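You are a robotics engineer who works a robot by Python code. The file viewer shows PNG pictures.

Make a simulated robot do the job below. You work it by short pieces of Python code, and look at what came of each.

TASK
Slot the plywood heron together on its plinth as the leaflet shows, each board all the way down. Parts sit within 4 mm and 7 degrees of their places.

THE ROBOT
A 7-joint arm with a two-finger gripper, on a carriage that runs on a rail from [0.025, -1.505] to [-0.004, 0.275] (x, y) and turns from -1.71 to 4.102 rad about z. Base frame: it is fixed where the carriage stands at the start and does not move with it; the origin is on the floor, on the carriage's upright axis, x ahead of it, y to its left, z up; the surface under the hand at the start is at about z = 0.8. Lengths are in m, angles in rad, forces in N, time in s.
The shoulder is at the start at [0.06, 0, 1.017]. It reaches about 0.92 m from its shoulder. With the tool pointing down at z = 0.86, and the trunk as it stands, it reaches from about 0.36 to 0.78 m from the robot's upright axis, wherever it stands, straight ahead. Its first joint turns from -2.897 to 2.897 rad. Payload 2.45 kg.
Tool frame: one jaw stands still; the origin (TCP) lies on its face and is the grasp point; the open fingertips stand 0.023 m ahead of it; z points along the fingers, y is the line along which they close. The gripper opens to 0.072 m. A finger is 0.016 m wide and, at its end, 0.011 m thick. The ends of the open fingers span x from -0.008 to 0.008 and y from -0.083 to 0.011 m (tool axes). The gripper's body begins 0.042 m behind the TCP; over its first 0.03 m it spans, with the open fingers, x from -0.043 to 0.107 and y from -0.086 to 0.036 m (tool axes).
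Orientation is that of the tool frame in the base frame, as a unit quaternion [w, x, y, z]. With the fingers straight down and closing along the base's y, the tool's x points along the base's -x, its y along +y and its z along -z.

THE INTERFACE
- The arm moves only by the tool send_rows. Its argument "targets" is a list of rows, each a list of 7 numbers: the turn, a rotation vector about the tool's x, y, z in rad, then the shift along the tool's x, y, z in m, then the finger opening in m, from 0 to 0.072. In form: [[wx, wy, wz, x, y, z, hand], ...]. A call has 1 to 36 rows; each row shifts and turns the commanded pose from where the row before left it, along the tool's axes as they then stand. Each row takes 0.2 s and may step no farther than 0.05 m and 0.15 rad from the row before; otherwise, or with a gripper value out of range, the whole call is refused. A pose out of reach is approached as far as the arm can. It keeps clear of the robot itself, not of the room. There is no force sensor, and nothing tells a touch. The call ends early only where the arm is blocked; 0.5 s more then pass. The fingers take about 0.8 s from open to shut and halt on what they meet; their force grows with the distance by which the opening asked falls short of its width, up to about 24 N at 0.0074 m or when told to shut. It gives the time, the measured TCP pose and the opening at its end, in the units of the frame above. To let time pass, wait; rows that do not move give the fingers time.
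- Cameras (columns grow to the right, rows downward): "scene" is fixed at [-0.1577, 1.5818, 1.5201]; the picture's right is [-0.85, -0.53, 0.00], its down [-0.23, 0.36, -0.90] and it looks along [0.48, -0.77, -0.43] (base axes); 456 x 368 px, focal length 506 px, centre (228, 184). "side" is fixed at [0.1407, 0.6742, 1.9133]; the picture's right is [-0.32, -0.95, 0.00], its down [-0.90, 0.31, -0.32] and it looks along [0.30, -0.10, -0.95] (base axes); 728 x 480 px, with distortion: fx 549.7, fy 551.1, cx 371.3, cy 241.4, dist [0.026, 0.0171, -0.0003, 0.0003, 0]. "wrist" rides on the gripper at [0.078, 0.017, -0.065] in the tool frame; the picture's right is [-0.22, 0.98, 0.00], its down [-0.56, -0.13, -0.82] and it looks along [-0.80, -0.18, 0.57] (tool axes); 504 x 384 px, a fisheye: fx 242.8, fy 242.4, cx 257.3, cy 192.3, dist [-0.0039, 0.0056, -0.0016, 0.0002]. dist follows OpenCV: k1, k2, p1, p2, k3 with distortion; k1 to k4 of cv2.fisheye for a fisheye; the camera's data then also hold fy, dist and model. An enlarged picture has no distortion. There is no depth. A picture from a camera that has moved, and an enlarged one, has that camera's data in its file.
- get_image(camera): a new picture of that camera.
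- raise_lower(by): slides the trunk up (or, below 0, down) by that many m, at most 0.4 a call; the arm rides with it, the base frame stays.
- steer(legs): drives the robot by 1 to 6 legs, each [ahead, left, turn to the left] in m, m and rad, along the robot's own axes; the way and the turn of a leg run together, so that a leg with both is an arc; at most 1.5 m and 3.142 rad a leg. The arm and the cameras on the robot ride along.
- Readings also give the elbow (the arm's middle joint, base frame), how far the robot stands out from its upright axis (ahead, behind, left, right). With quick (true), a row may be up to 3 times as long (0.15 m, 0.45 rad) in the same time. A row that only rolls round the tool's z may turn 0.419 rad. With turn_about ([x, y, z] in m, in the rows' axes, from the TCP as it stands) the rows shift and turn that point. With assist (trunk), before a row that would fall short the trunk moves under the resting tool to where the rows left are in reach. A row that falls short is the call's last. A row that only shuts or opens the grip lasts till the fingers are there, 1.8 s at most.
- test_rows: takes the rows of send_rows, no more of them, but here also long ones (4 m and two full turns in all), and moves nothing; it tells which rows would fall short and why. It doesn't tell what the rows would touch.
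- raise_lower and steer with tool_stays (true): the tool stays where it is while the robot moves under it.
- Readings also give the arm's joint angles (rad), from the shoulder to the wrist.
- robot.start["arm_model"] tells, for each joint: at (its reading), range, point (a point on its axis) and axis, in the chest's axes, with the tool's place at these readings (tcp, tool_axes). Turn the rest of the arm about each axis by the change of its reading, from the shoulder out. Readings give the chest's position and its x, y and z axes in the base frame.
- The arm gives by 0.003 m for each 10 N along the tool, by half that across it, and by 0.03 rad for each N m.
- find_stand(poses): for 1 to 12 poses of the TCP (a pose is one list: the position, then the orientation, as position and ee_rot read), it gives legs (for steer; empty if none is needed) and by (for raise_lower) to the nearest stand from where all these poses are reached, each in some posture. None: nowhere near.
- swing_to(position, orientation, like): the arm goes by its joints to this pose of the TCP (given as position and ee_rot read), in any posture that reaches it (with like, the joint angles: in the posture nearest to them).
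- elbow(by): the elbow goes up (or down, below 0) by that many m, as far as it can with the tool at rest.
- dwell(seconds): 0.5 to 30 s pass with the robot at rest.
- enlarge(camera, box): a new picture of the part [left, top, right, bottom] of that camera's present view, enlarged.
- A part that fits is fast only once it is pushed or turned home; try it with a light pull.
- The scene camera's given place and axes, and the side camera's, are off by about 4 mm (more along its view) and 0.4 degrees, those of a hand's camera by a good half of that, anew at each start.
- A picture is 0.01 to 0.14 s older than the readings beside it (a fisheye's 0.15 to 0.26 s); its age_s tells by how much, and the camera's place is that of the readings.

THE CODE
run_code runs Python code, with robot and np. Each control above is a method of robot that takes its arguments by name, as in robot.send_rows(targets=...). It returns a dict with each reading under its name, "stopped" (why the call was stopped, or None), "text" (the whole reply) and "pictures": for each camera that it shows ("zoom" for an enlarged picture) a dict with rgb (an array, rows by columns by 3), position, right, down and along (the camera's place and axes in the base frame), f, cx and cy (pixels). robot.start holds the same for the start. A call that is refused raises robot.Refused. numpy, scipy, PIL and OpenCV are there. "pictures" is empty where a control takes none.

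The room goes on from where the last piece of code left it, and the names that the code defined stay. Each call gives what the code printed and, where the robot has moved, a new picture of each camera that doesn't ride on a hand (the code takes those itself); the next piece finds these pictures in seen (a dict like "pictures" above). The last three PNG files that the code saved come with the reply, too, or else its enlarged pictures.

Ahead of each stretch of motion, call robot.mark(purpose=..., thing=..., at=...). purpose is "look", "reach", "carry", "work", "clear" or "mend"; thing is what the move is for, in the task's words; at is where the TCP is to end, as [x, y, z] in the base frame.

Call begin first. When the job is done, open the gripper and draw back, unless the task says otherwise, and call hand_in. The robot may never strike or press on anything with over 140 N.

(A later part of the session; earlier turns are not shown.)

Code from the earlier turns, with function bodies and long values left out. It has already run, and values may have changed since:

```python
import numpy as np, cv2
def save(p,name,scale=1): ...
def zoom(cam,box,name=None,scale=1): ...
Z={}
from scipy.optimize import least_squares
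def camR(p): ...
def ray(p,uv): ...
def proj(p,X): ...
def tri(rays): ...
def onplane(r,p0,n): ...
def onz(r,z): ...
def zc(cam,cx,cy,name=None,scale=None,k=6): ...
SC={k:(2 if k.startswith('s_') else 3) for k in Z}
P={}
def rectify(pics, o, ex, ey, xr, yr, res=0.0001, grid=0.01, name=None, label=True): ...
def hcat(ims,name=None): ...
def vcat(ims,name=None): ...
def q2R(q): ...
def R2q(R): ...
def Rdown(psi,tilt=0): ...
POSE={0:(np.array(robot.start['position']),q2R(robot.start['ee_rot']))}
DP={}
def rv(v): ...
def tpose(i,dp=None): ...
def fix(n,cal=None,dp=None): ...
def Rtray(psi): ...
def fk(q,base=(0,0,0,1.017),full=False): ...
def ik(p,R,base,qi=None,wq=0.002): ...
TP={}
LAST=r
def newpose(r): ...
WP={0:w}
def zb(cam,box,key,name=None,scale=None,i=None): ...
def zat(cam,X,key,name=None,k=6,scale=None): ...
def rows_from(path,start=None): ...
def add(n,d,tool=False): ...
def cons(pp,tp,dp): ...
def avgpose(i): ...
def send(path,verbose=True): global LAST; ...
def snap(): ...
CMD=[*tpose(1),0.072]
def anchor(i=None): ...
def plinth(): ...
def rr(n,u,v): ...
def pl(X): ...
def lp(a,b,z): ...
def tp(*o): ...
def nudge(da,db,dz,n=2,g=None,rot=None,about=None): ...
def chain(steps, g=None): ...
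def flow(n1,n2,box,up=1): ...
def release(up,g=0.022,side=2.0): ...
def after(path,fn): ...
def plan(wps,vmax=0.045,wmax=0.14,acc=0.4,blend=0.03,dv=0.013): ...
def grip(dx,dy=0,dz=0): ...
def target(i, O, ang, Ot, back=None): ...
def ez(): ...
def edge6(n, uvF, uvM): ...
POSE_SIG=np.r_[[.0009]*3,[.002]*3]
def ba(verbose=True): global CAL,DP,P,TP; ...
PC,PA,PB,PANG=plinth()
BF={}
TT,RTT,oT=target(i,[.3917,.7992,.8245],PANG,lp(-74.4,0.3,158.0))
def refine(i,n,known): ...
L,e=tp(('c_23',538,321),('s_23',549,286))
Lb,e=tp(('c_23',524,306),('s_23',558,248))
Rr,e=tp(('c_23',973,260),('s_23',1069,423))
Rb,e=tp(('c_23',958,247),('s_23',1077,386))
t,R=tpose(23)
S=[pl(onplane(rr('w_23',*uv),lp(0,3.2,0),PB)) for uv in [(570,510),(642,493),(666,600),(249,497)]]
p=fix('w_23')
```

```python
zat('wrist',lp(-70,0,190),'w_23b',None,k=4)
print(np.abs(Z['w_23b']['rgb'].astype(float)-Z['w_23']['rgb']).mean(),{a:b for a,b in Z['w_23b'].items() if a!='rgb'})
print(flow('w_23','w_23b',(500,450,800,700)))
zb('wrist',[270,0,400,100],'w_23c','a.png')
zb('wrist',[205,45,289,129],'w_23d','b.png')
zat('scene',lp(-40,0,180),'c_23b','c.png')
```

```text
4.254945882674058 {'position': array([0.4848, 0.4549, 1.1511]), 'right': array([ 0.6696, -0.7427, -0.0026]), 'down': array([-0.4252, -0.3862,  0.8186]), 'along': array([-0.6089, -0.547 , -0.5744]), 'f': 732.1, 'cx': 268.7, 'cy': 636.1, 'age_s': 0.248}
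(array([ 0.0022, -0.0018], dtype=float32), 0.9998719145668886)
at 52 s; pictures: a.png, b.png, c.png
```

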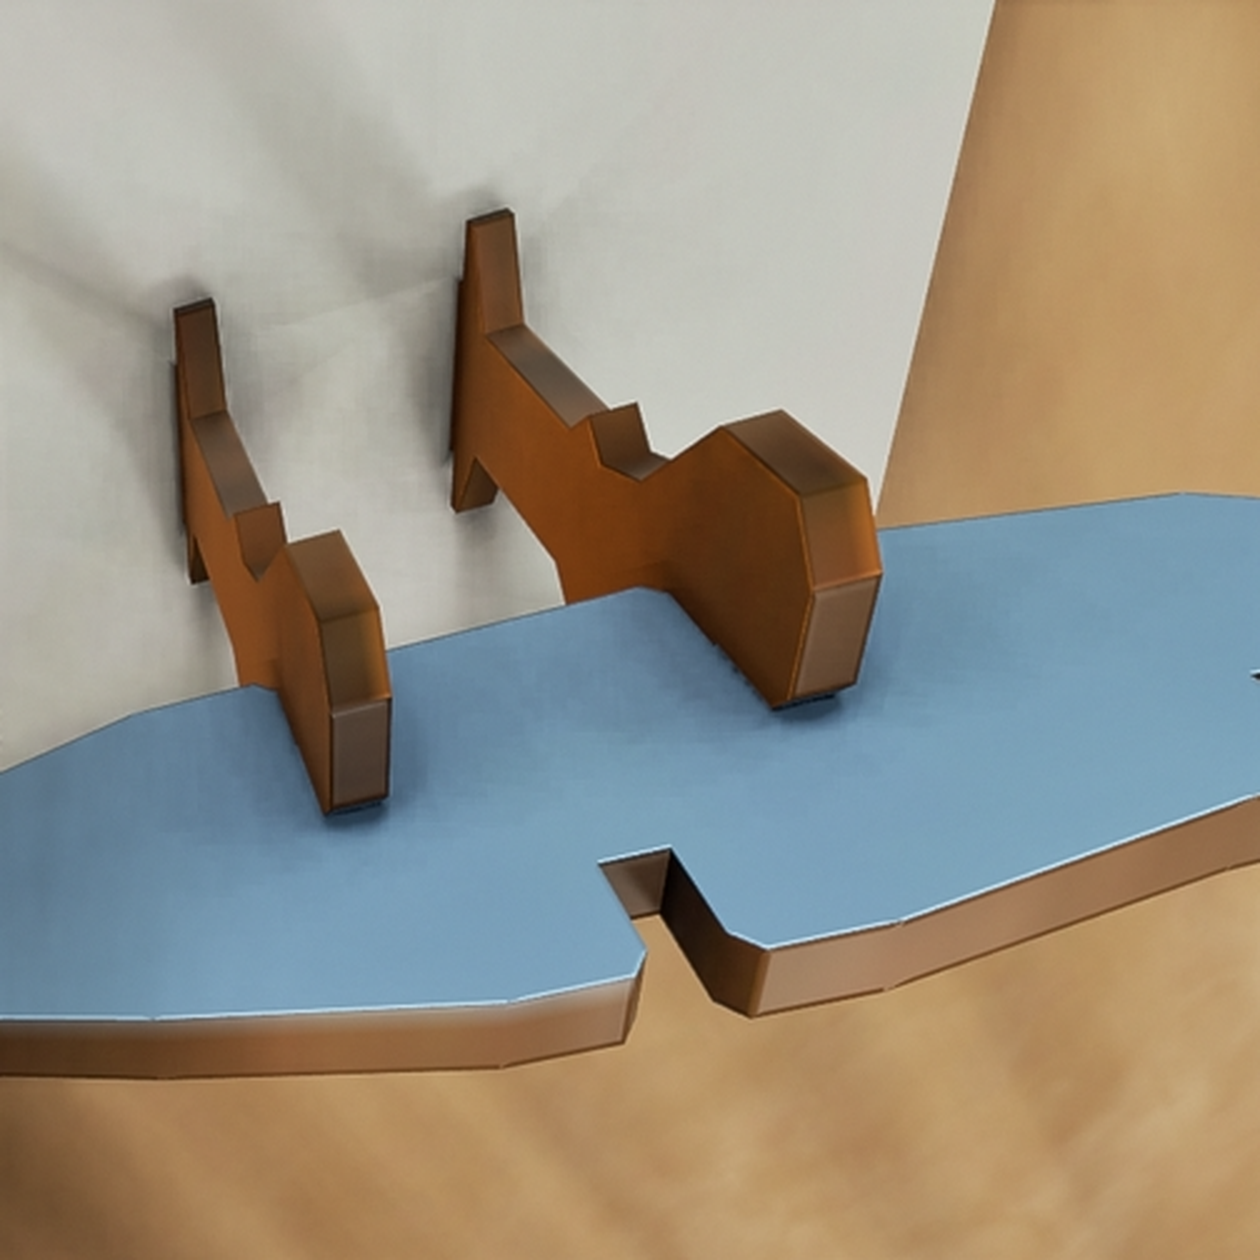

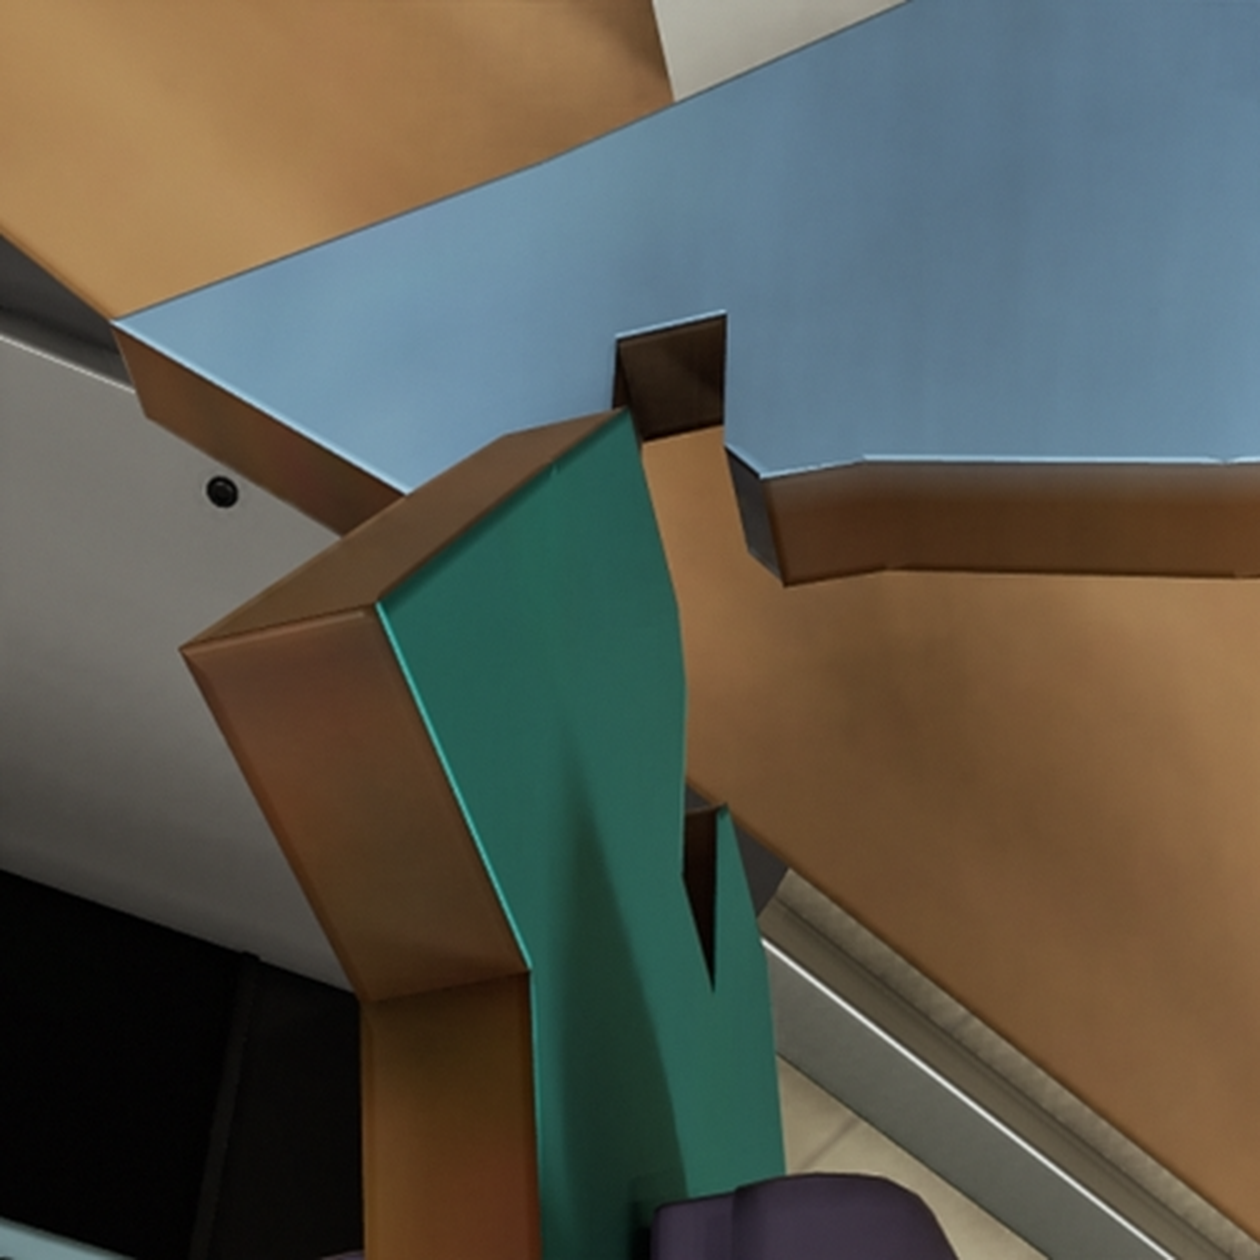

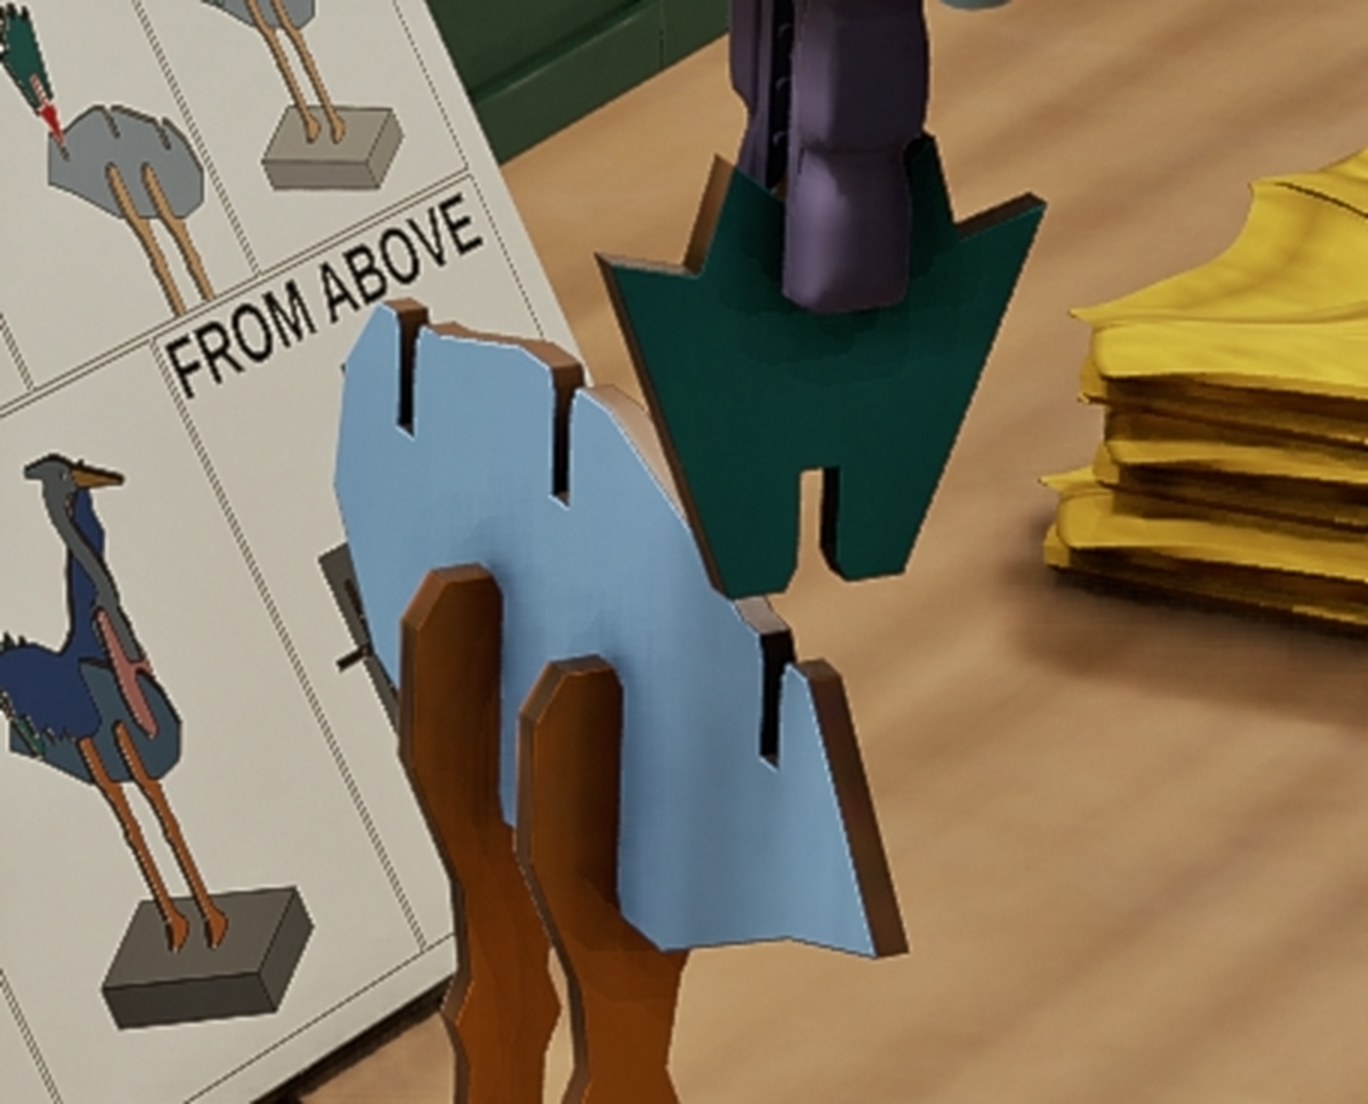

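```python
def ang(a,b): return np.linalg.norm(a[1]-b[1])*1000,(a[1]-b[1])*1000
print(ang(rr('w_23',249,497),rr('w_23d',113,321)),ang(rr('w_23',666,600),rr('w_23d',765,477)),ang(rr('w_23',1181,214),rr('w_23c',331,712)))
for n in ('w_23','w_23c','w_23d'): print({a:b for a,b in Z[n].items() if a in('f','cx','cy')},Z[n]['rgb'].shape)
p=fix('w_23c')
for k,X,uv in [('N1',P['N1'],(331,712)),('N2',P['N2'],(332,808)),('F1',P['F1'],(815,590)),('F2',P['F2'],(791,699)),('mr',BF['mr+'],(636,973)),('mf',BF['mf+'],(767,947)),('Nfoot',lp(-24.5,17.2,0.2),(175,307)),('Ffoot',lp(19.1,17.2,0.2),(468,218))]:
    print(k,proj(p,X)*2.5,uv)
```

```text
(np.float64(0.7398917871399243), array([ 0.6688, -0.0302, -0.315 ])) (np.float64(0.6614214952095716), array([-0.5609, -0.2132,  0.2783])) (np.float64(1.0177094480842175), array([-0.3092, -0.8951,  0.3726]))
{'f': 732.1, 'cx': 268.7, 'cy': 636.1} (504, 504, 3)
{'f': 595.7, 'cx': -33.1, 'cy': 733.6} (504, 504, 3)
{'f': 1140.9, 'cx': 309.3, 'cy': 809.0} (504, 504, 3)
N1 [[321.8943 695.5635]] (331, 712)
N2 [[320.628  796.3951]] (332, 808)
F1 [[832.9155 566.6939]] (815, 590)
F2 [[807.7516 678.6445]] (791, 699)
mr [[646.58   975.5587]] (636, 973)
mf [[786.5038 944.2311]] (767, 947)
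Nfoot [[167.7215 286.5248]] (175, 307)
Ffoot [[465.0532 195.2215]] (468, 218)
at 52 s; pictures: none, as the robot has not moved
```

```python
def settle(s=0.5):
    global LAST
    LAST=robot.dwell(seconds=s); return snap()
i=settle()
zat('scene',lp(-60,0,195),'c_24','a.png')
zb('wrist',[205,45,289,129],'w_24','b.png')
zat('side',lp(-70,0,180),'s_24',None,k=6)
print(flow('c_23','c_24',(520,200,700,420)),flow('c_23','c_24',(700,480,860,650)),flow('s_23','s_24',(530,230,640,400)))
t,R=tpose(i); p=fix('w_24')
for k,X in [('tip',BF['tip+']),('tf+',BF['tf+']),('tf-',BF['tf-']),('L',L),('Lb',Lb)]: print(k,proj(p,X)*2.5)
```

```text
pose 24 [0.425  0.4035 1.0863] err mm [-1.2628 -0.8409  2.5918] mrad [-0.0269  0.1232 -2.6056]
(array([-0.2601, -0.2033], dtype=float32), 0.9996476268055361) (array([-0.3913, -0.342 ], dtype=float32), 0.9978578084500668) (array([-0.6225, -0.7438], dtype=float32), 0.9995433318349201)
tip [[ 65.491  327.5684]]
tf+ [[735.3483 494.025 ]]
tf- [[760.7491 596.0707]]
L [[204.4393 636.2107]]
Lb [[381.7858 610.5234]]
at 52 s; pictures: scene, side, a.png, b.png
```

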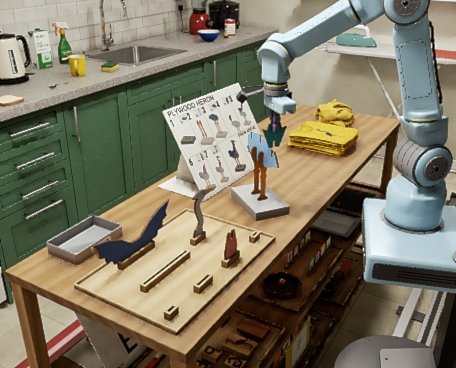

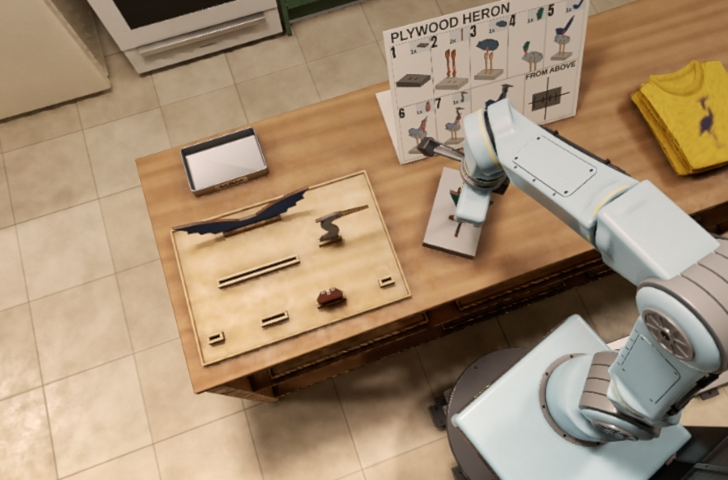

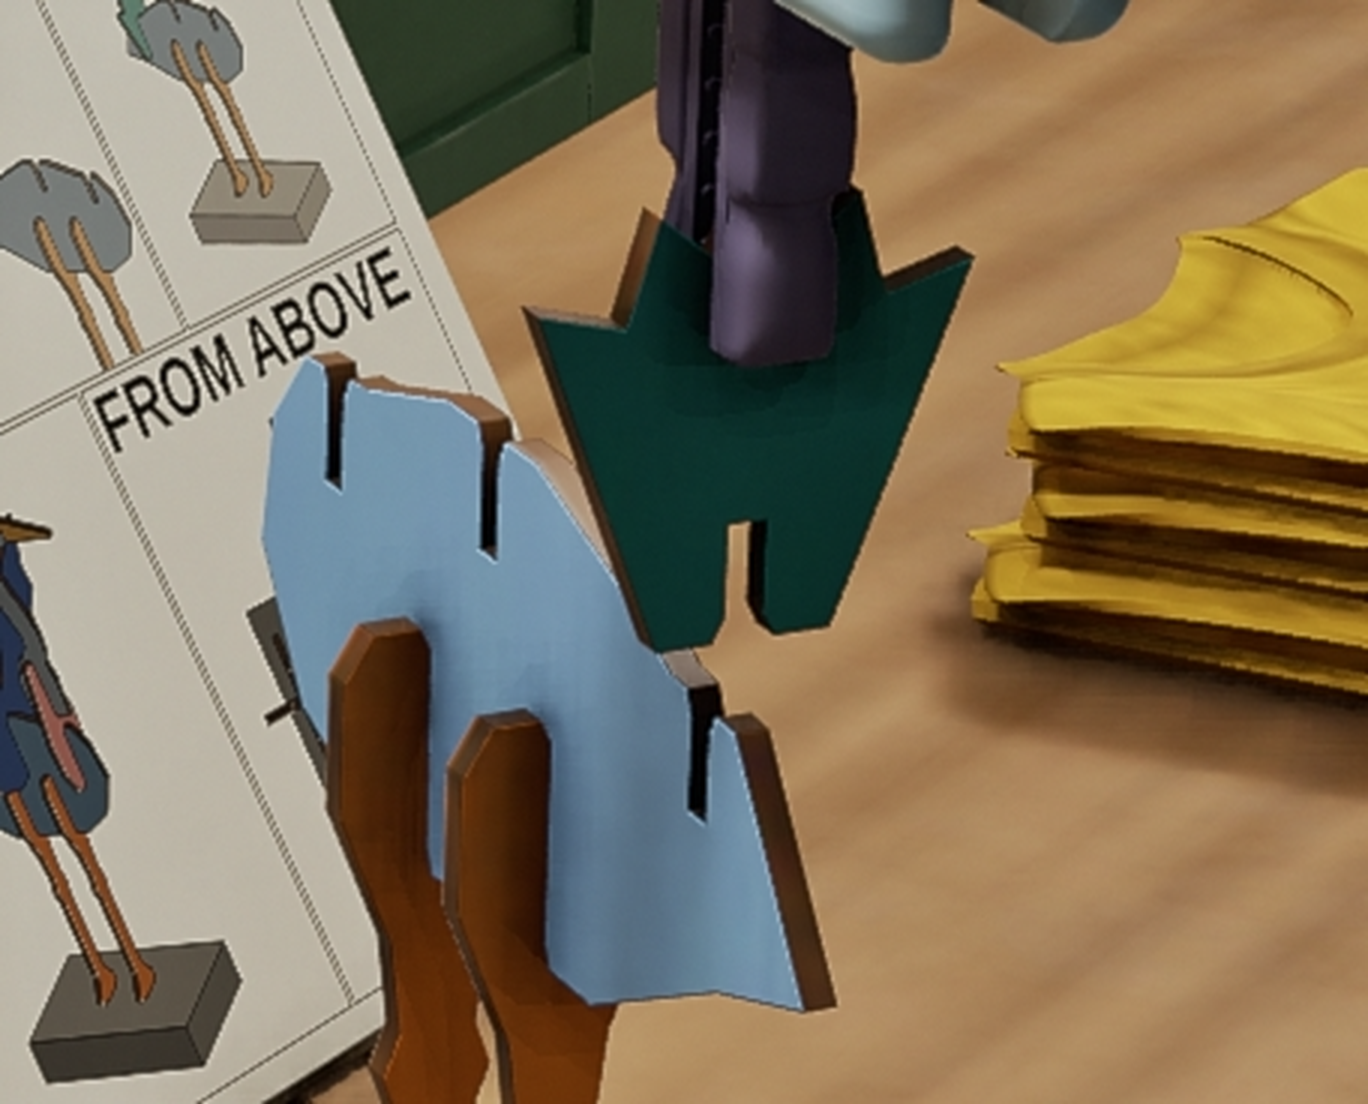

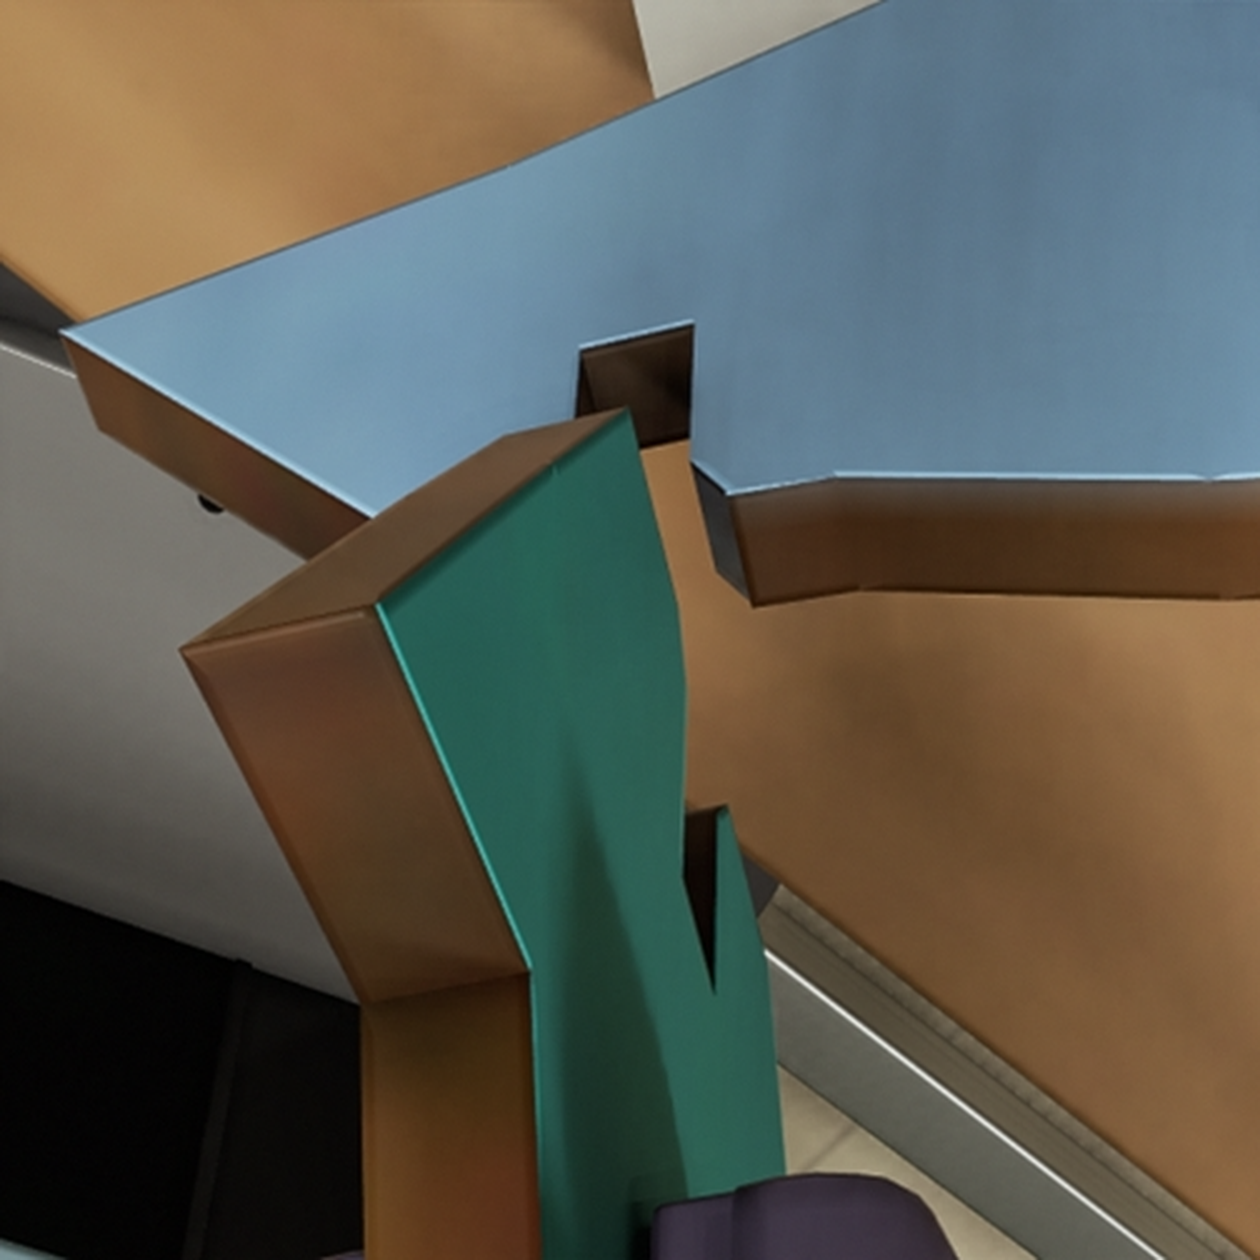

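```python
S=np.array([pl(onplane(rr('w_24',*uv),lp(0,3.2,0),PB)) for uv in [(581,347),(693,321)]]); print(S, S.mean(0))
F=np.array([pl(onz(rr('w_24',*uv),PC[2]+.1878)) for uv in [(628,407),(503,437)]]); print(F,F.mean(0))
da=np.clip(0.5*(S.mean(0)[0]-F.mean(0)[0])+0.5*(-74.4+74.2),-1,1); print(da)
e0=ez(); z0=pl(POSE[24][0])[2]; zseat=z0-(206.9-158.0)
robot.mark(purpose='work',thing='tail',at=TT.tolist())
r=send(chain([(da,1.6,-3),(da,2.0,-7.5),(da,2.0,-12),(da,2.0,-16),(da,2.0,-19)])); i=snap(); print(pl(POSE[i][0]),zseat)
zat('scene',lp(-60,0,195),'c_25','a.png')
if ez()-e0<1.2:
    rem=pl(POSE[i][0])[2]-zseat
    r=send(chain([(0,0,-rem*.2),(0,0,-rem*.45),(0,0,-rem*.7),(0,0,-rem*.9),(0,0,-rem-1.2),(0,0,-rem-1.2)])); i=snap(); print(pl(POSE[i][0]))
    zat('scene',lp(-60,0,195),'c_26','b.png')
    zat('wrist',lp(-70,0,170),'w_26','c.png',k=4)
    print('body tip',flow('c_24','c_26',(760,930,860,1030)),'body nose',flow('c_24','c_26',(250,340,400,560)))
```

```text
[[-78.2212   3.2    157.6257]
 [-71.819    3.2    157.6776]] [-75.0201   3.2    157.6517]
[[-71.9278  13.1396 187.8   ]
 [-77.9671  13.0936 187.8   ]] [-74.9474  13.1166 187.8   ]
-0.13634070588121716
t 53.6 rows 5 pos [0.4279, 0.4063, 1.0634] err mm [ 0.6073  0.2898 -1.2702] rot err mrad [-1.4414 -2.2828 -2.3233] gap 0.006 q [-0.466, 0.211, -0.579, 2.032, -0.154, 1.098, 2.046] chest z 1.0163
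pose 25 [0.4284 0.4058 1.0637] err mm [ 1.089  -0.1834 -0.9231] mrad [-0.8766 -0.6759 -1.7914]
[-70.5407   2.2239 236.5711] 210.1860077224566
t 54.9 rows 6 pos [0.4266, 0.4064, 1.0382] err mm [-0.6927  0.3898  1.1149] rot err mrad [ 1.2557 -3.1383 -2.323 ] gap 0.006 q [-0.452, 0.25, -0.571, 2.077, -0.091, 1.005, 2.042] chest z 1.0163
pose 26 [0.4271 0.4062 1.0382] err mm [-0.1761  0.2083  1.0868] mrad [-0.1458 -0.8304 -3.0251]
[-71.8004   1.8147 210.9959]
body tip (array([-4.8672,  0.5765], dtype=float32), 0.9982532940078849) body nose (array([0.7611, 0.0022], dtype=float32), 0.9570396803305391)
at 55 s; pictures: scene, side, a.png, b.png, c.png
```

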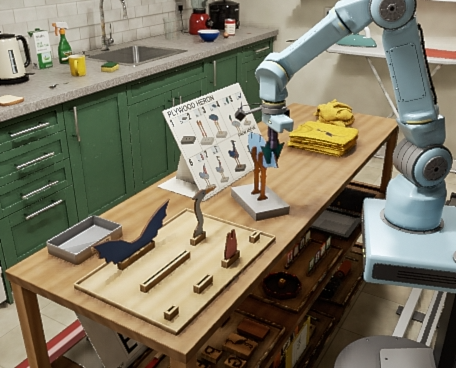

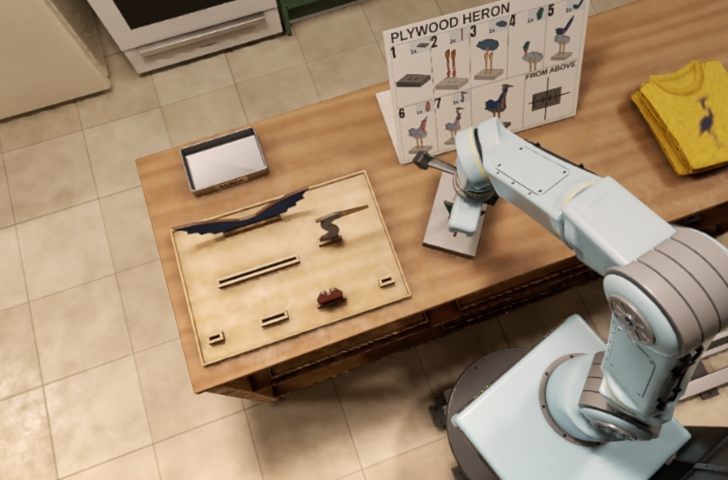

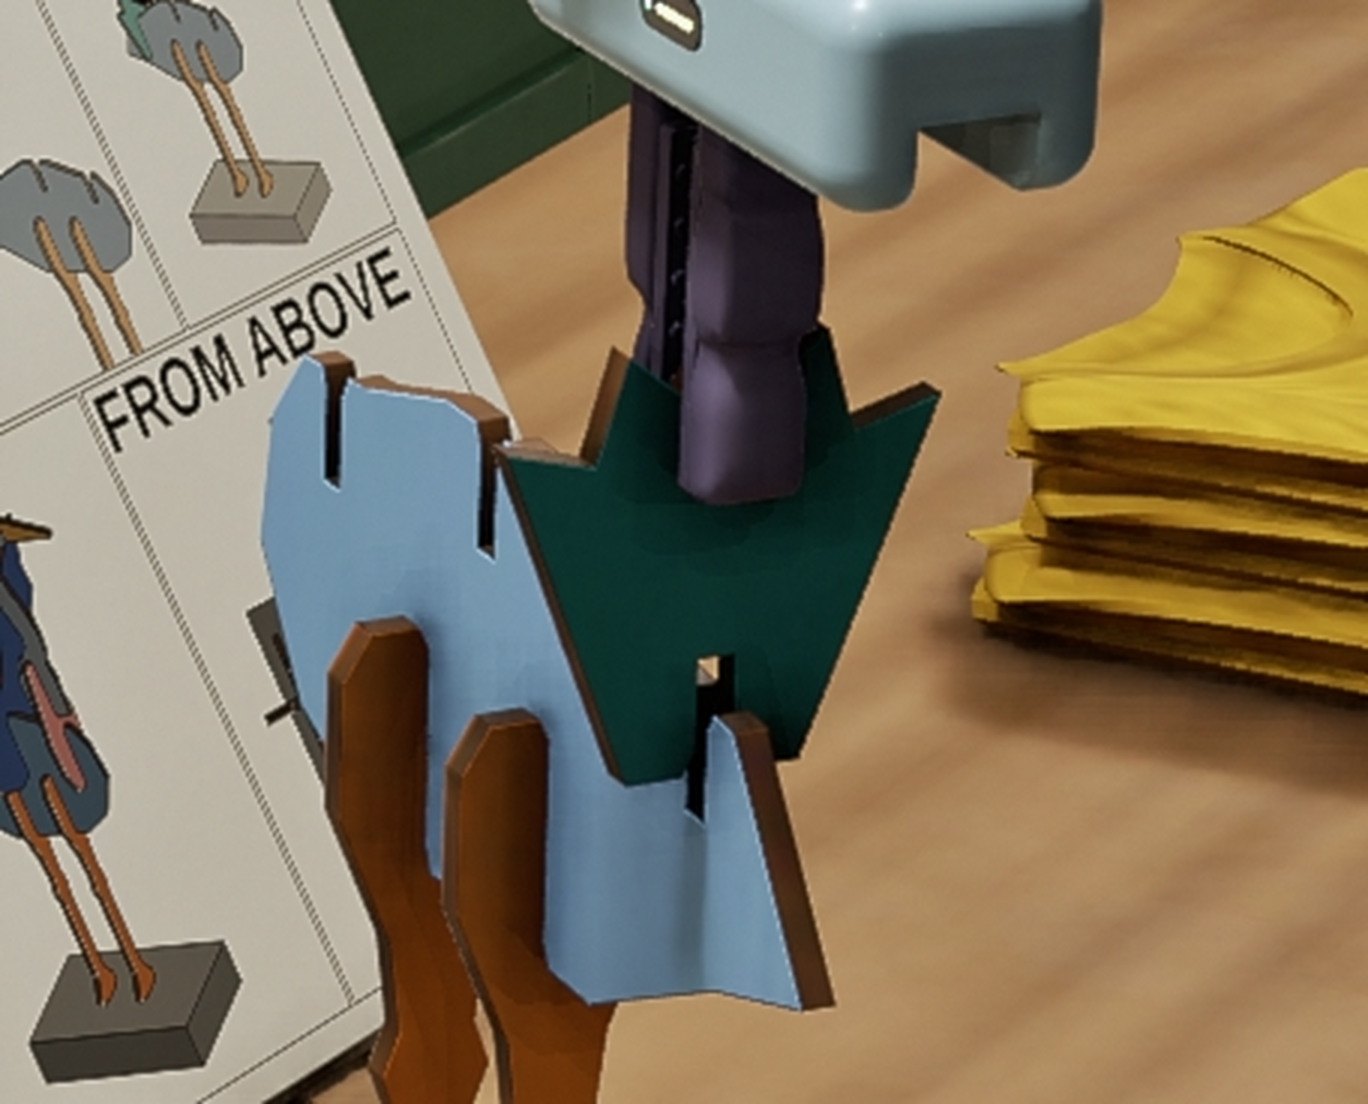

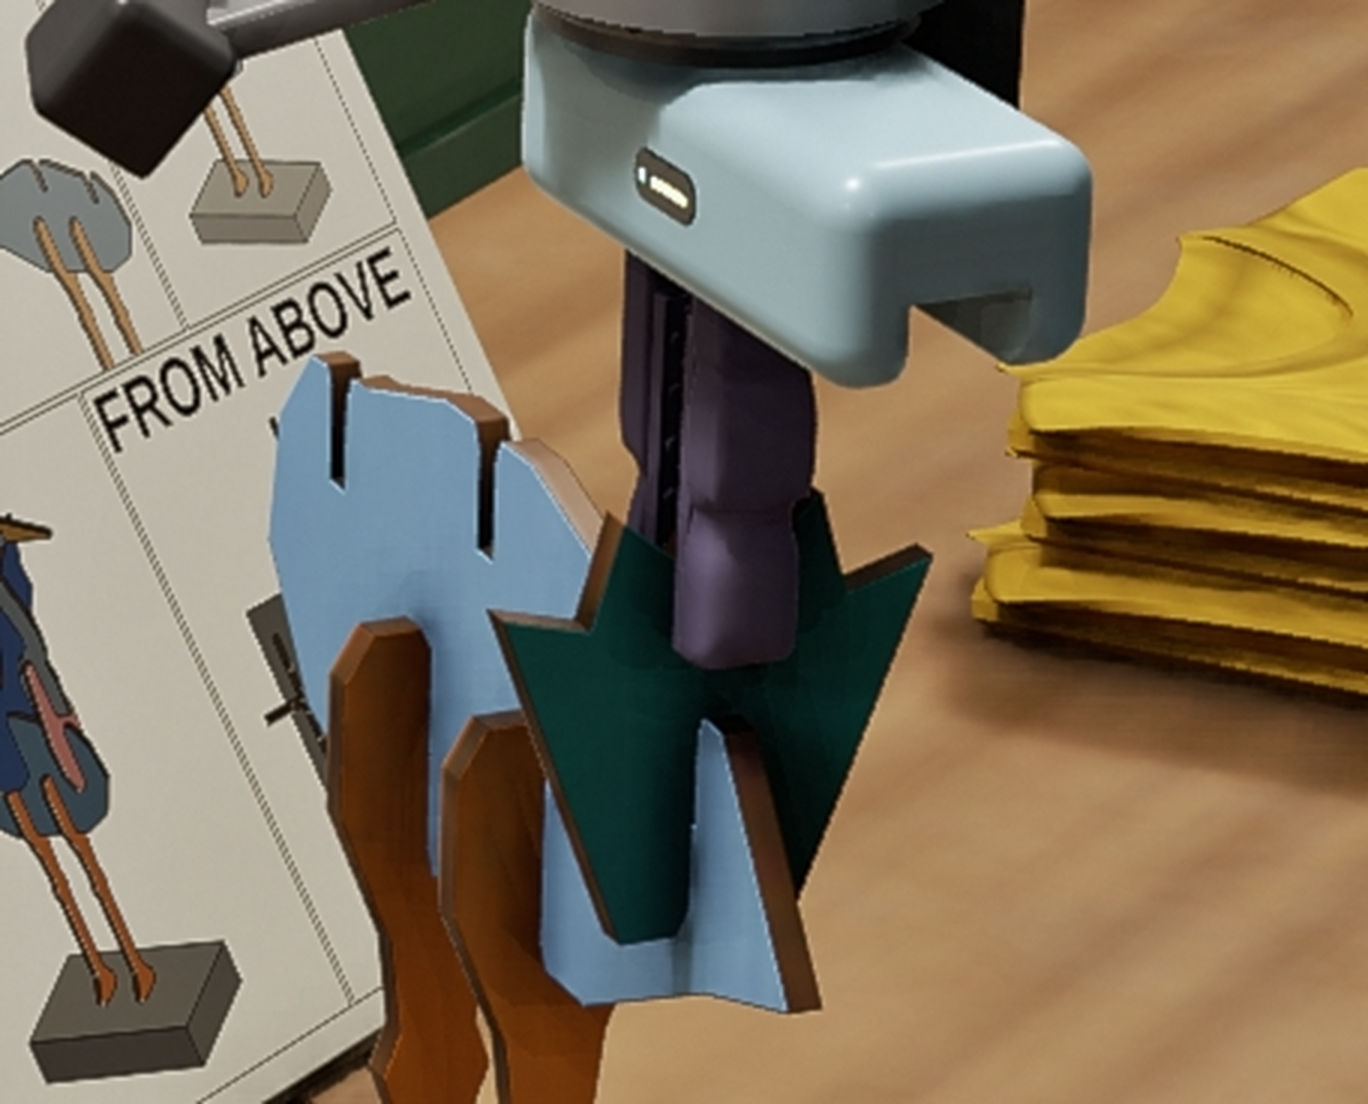

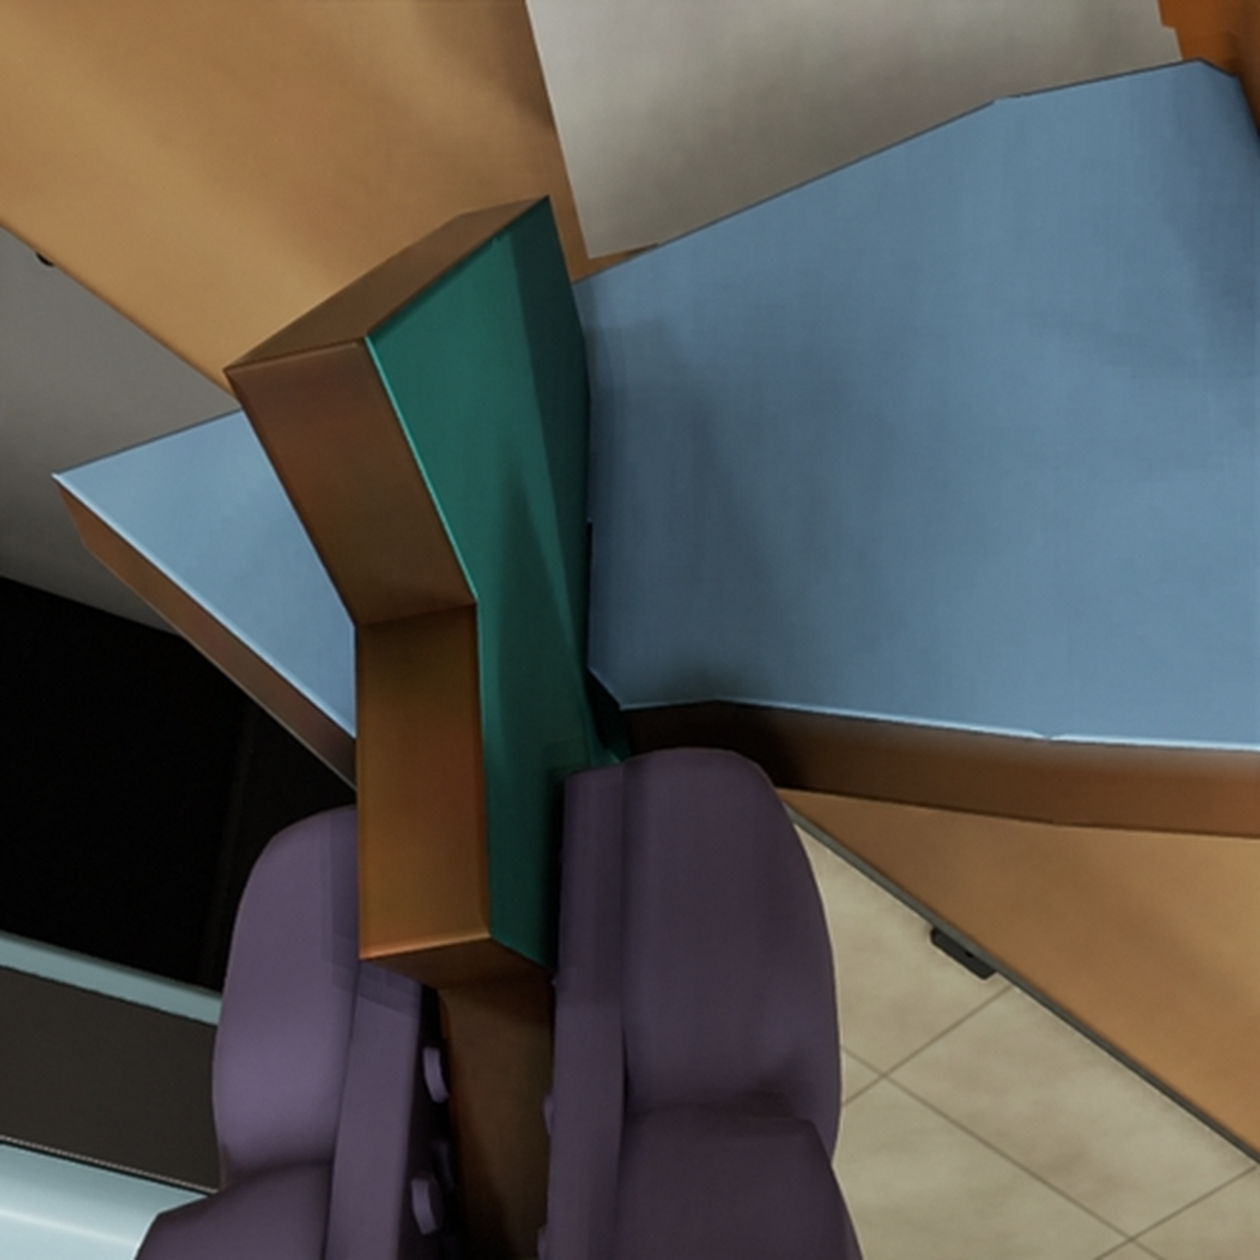

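```python
for uv in [(619,945),(503,625),(933,557)]: print(uv,pl(onplane(rr('c_26',*uv),lp(-77.4,0,0),PA)))
r=send(chain([(0,-1.2,-0.5),(0,-2.2,-1.5),(0,-2.2,-1.5)])); i=snap(); print(pl(POSE[i][0]))
zat('scene',lp(-60,0,195),'c_27','b.png')
print('body tip',flow('c_24','c_27',(760,930,860,1030)),'tail',flow('c_26','c_27',(840,520,960,700)),flow('c_26','c_27',(590,880,690,960)))
```

```text
(619, 945) [-77.4     17.697  140.1629]
(503, 625) [-77.4     39.6067 196.4293]
(933, 557) [-77.4    -34.209  196.6895]
t 55.7 rows 3 pos [0.425, 0.4057, 1.0381] err mm [-1.0245  1.4876  2.5149] rot err mrad [ 1.2557 -3.1383 -2.323 ] gap 0.006 q [-0.45, 0.246, -0.571, 2.086, -0.089, 0.998, 2.04] chest z 1.0163
pose 27 [0.4255 0.4046 1.0377] err mm [-0.5253  0.4152  2.0996] mrad [ 0.0167 -1.4403 -3.0321]
[-72.2049  -0.4175 210.5087]
body tip (array([0.2482, 2.0211], dtype=float32), 0.997827507728076) tail (array([4.7592, 2.8115], dtype=float32), 0.9835894979004631) (array([4.7986, 2.529 ], dtype=float32), 0.9936012072809532)
at 56 s; pictures: scene, side, b.png
```

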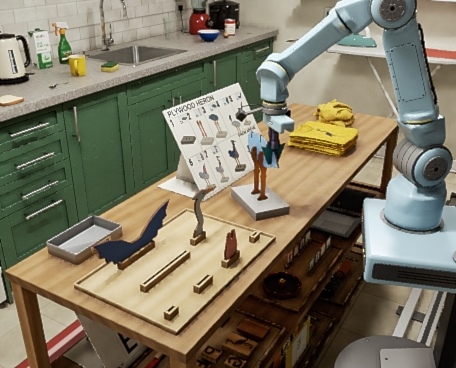

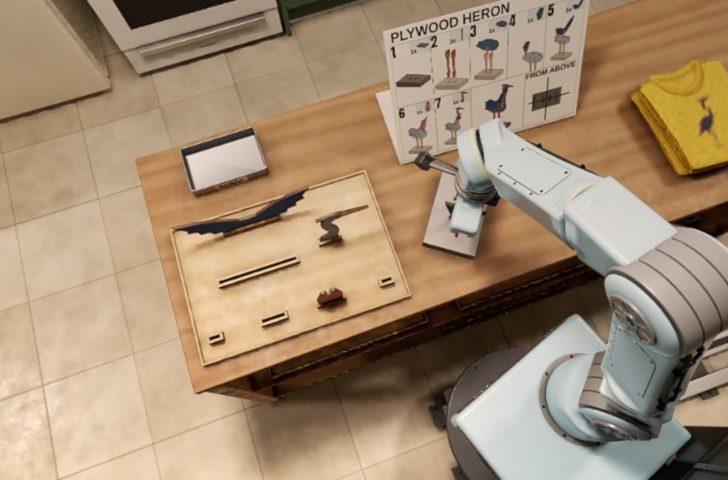

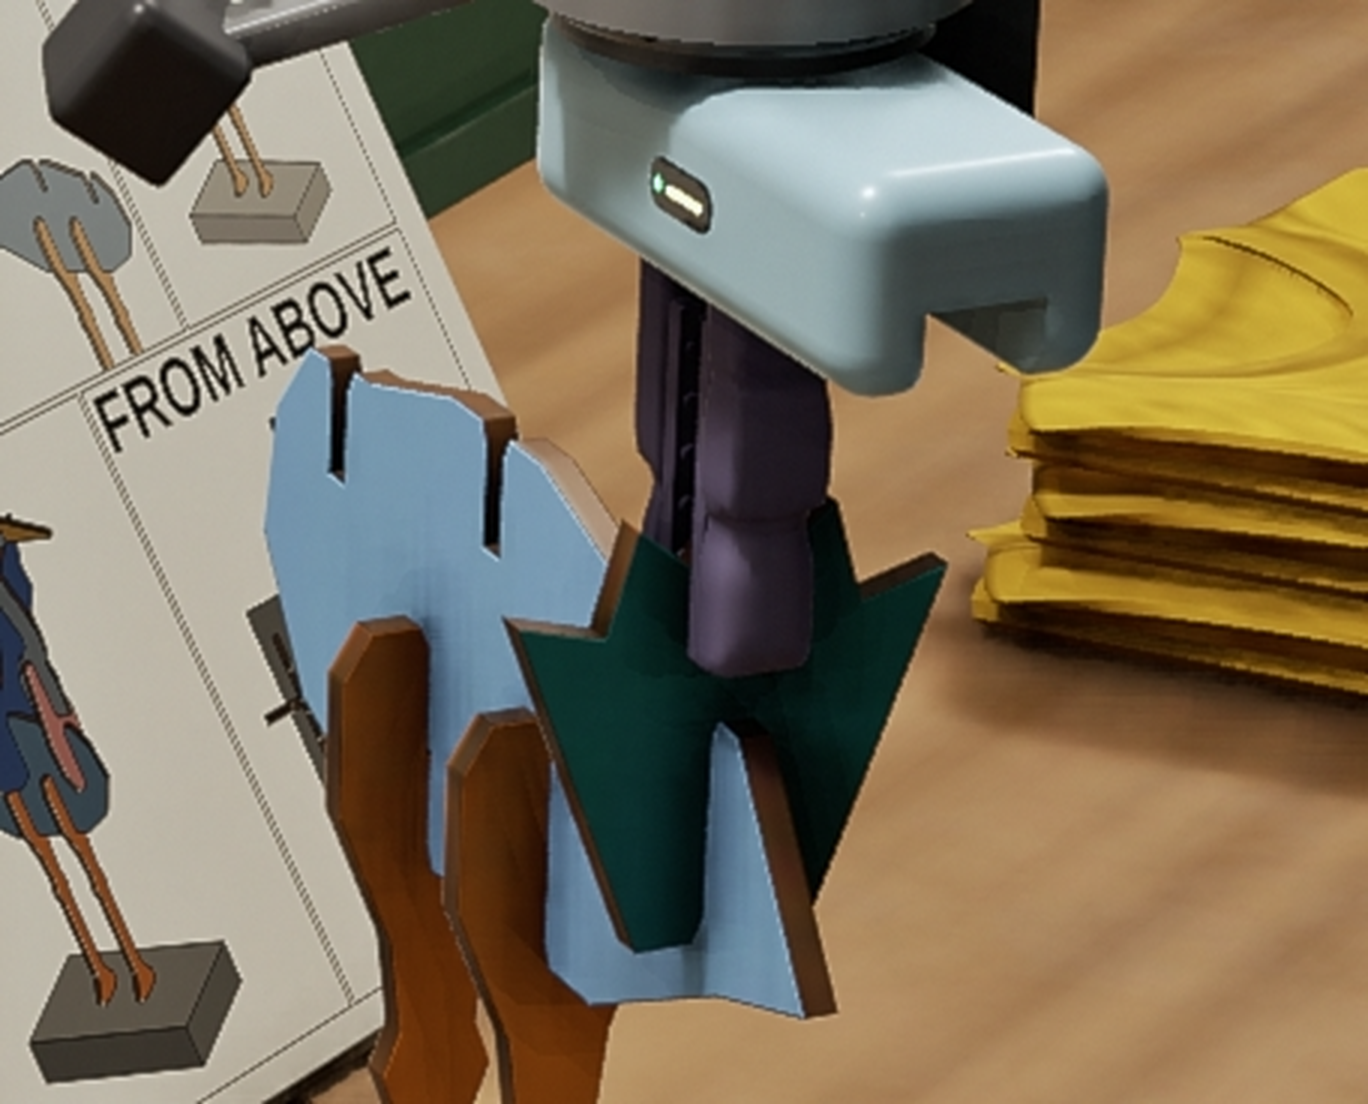

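```python
print(pl(onplane(rr('c_27',634,952),lp(-78.3,0,0),PA)))
for k in ['wLf','wLb','wRf','wRb','wnL','wnR','wf3L','wf3R']: print(k,P[k])
yW=np.mean([P[k][1] for k in ('wLf','wRf','wnL','wnR','wf3L','wf3R','wf2L','wf2R')]); xW=np.mean([P[k][0] for k in ('wnL','wnR')]); zN=np.mean([P[k][2] for k in ('wnL','wnR')]); print(xW,yW,zN)
RW=Rdown(90,11); GW=np.array([xW+.006,yW-.0035,.8706])
p1=release(2.0,side=3.5)
p1+=after(p1,lambda:plan([(p1[-1][0]+[0,0,.038],CMD[1],.022)],vmax=0.03))
p2=after(p1,lambda:plan([(p1[-1][0]+[.02,.05,.005],CMD[1],.022),(GW+[-.02,-.10,.135],RW,.022),(GW+[.006,-.008,.07],RW,.022),(GW+[.006,-.003,.03],RW,.022,.025),(GW+[.004,0,0],RW,.022,.014)],blend=0.03))
p2+=[p2[-1]]
print(np.array([p for p,R,g in p1+p2]))
t=robot.test_rows(targets=rows_from(p1+p2))['text']; print(t); assert 'every row' in t
robot.mark(purpose='clear',thing='tail',at=p1[-1][0].tolist()); send(p1); i=snap()
zat('scene',lp(-60,0,195),'c_28',None)
robot.mark(purpose='reach',thing='wings',at=GW.tolist()); send(p2); i=snap()
zat('scene',GW,'c_29','a.png')
zb('wrist',[170,10,310,200],'w_29','b.png')
zat('side',lp(-25,0,180),'s_29','c.png')
```

```text
[-78.3     15.506  138.9799]
wLf [0.5994 0.9271 0.9122]
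wLb [0.6051 0.9274 0.9122]
wRf [0.5989 0.6515 0.9122]
wRb [0.6048 0.6511 0.9119]
wnL [0.5991 0.8073 0.858 ]
wnR [0.5993 0.7716 0.8578]
wf3L [0.599  0.8676 0.8286]
wf3R [0.5989 0.7113 0.8285]
0.599176977355428 0.7894283556789942 0.8579378082725133
[[0.426  0.4042 1.0376]
 [0.426  0.4042 1.0376]
 [0.4289 0.4022 1.0406]
 [0.4289 0.4022 1.0534]
 [0.4289 0.4022 1.0709]
 [0.4289 0.4022 1.0786]
 [0.4344 0.4159 1.08  ]
 [0.4471 0.4462 1.0815]
 [0.4671 0.4835 1.0731]
 [0.4881 0.5195 1.0611]
 [0.5091 0.5555 1.0491]
 [0.5301 0.5915 1.0371]
 [0.5511 0.6275 1.0251]
 [0.5721 0.6635 1.0131]
 [0.5886 0.6994 0.9956]
 [0.5988 0.734  0.9716]
 [0.6072 0.7637 0.9506]
 [0.6109 0.7785 0.9297]
 [0.6111 0.7821 0.9072]
 [0.6106 0.7837 0.8928]
 [0.6098 0.7851 0.8794]
 [0.6092 0.7859 0.8706]
 [0.6092 0.7859 0.8706]]
every row is in reach
t 57.4 rows 6 pos [0.4261, 0.4016, 1.0811] err mm [-2.7846 -0.595   2.5149] rot err mrad [ 1.2557 -3.1383 -2.323 ] gap 0.0221 q [-0.464, 0.185, -0.585, 2.007, -0.19, 1.152, 2.037] chest z 1.0163
pose 28 [0.4272 0.4013 1.0801] err mm [-1.6417 -0.9078  1.5434] mrad [-0.1082 -1.6828 -2.3472]
t 61.2 rows 17 pos [0.6081, 0.7856, 0.8728] err mm [-1.077  -0.3284  2.2   ] rot err mrad [ 0.5982 -3.0858  2.5437] gap 0.0221 q [-0.41, 1.29, -0.241, 0.541, -0.01, 1.436, 1.735] chest z 1.0163
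pose 29 [0.6085 0.7861 0.8728] err mm [-0.6924  0.1525  2.2223] mrad [-0.3567 -4.3304  0.6737]
at 61 s; pictures: scene, side, a.png, b.png, c.png
```

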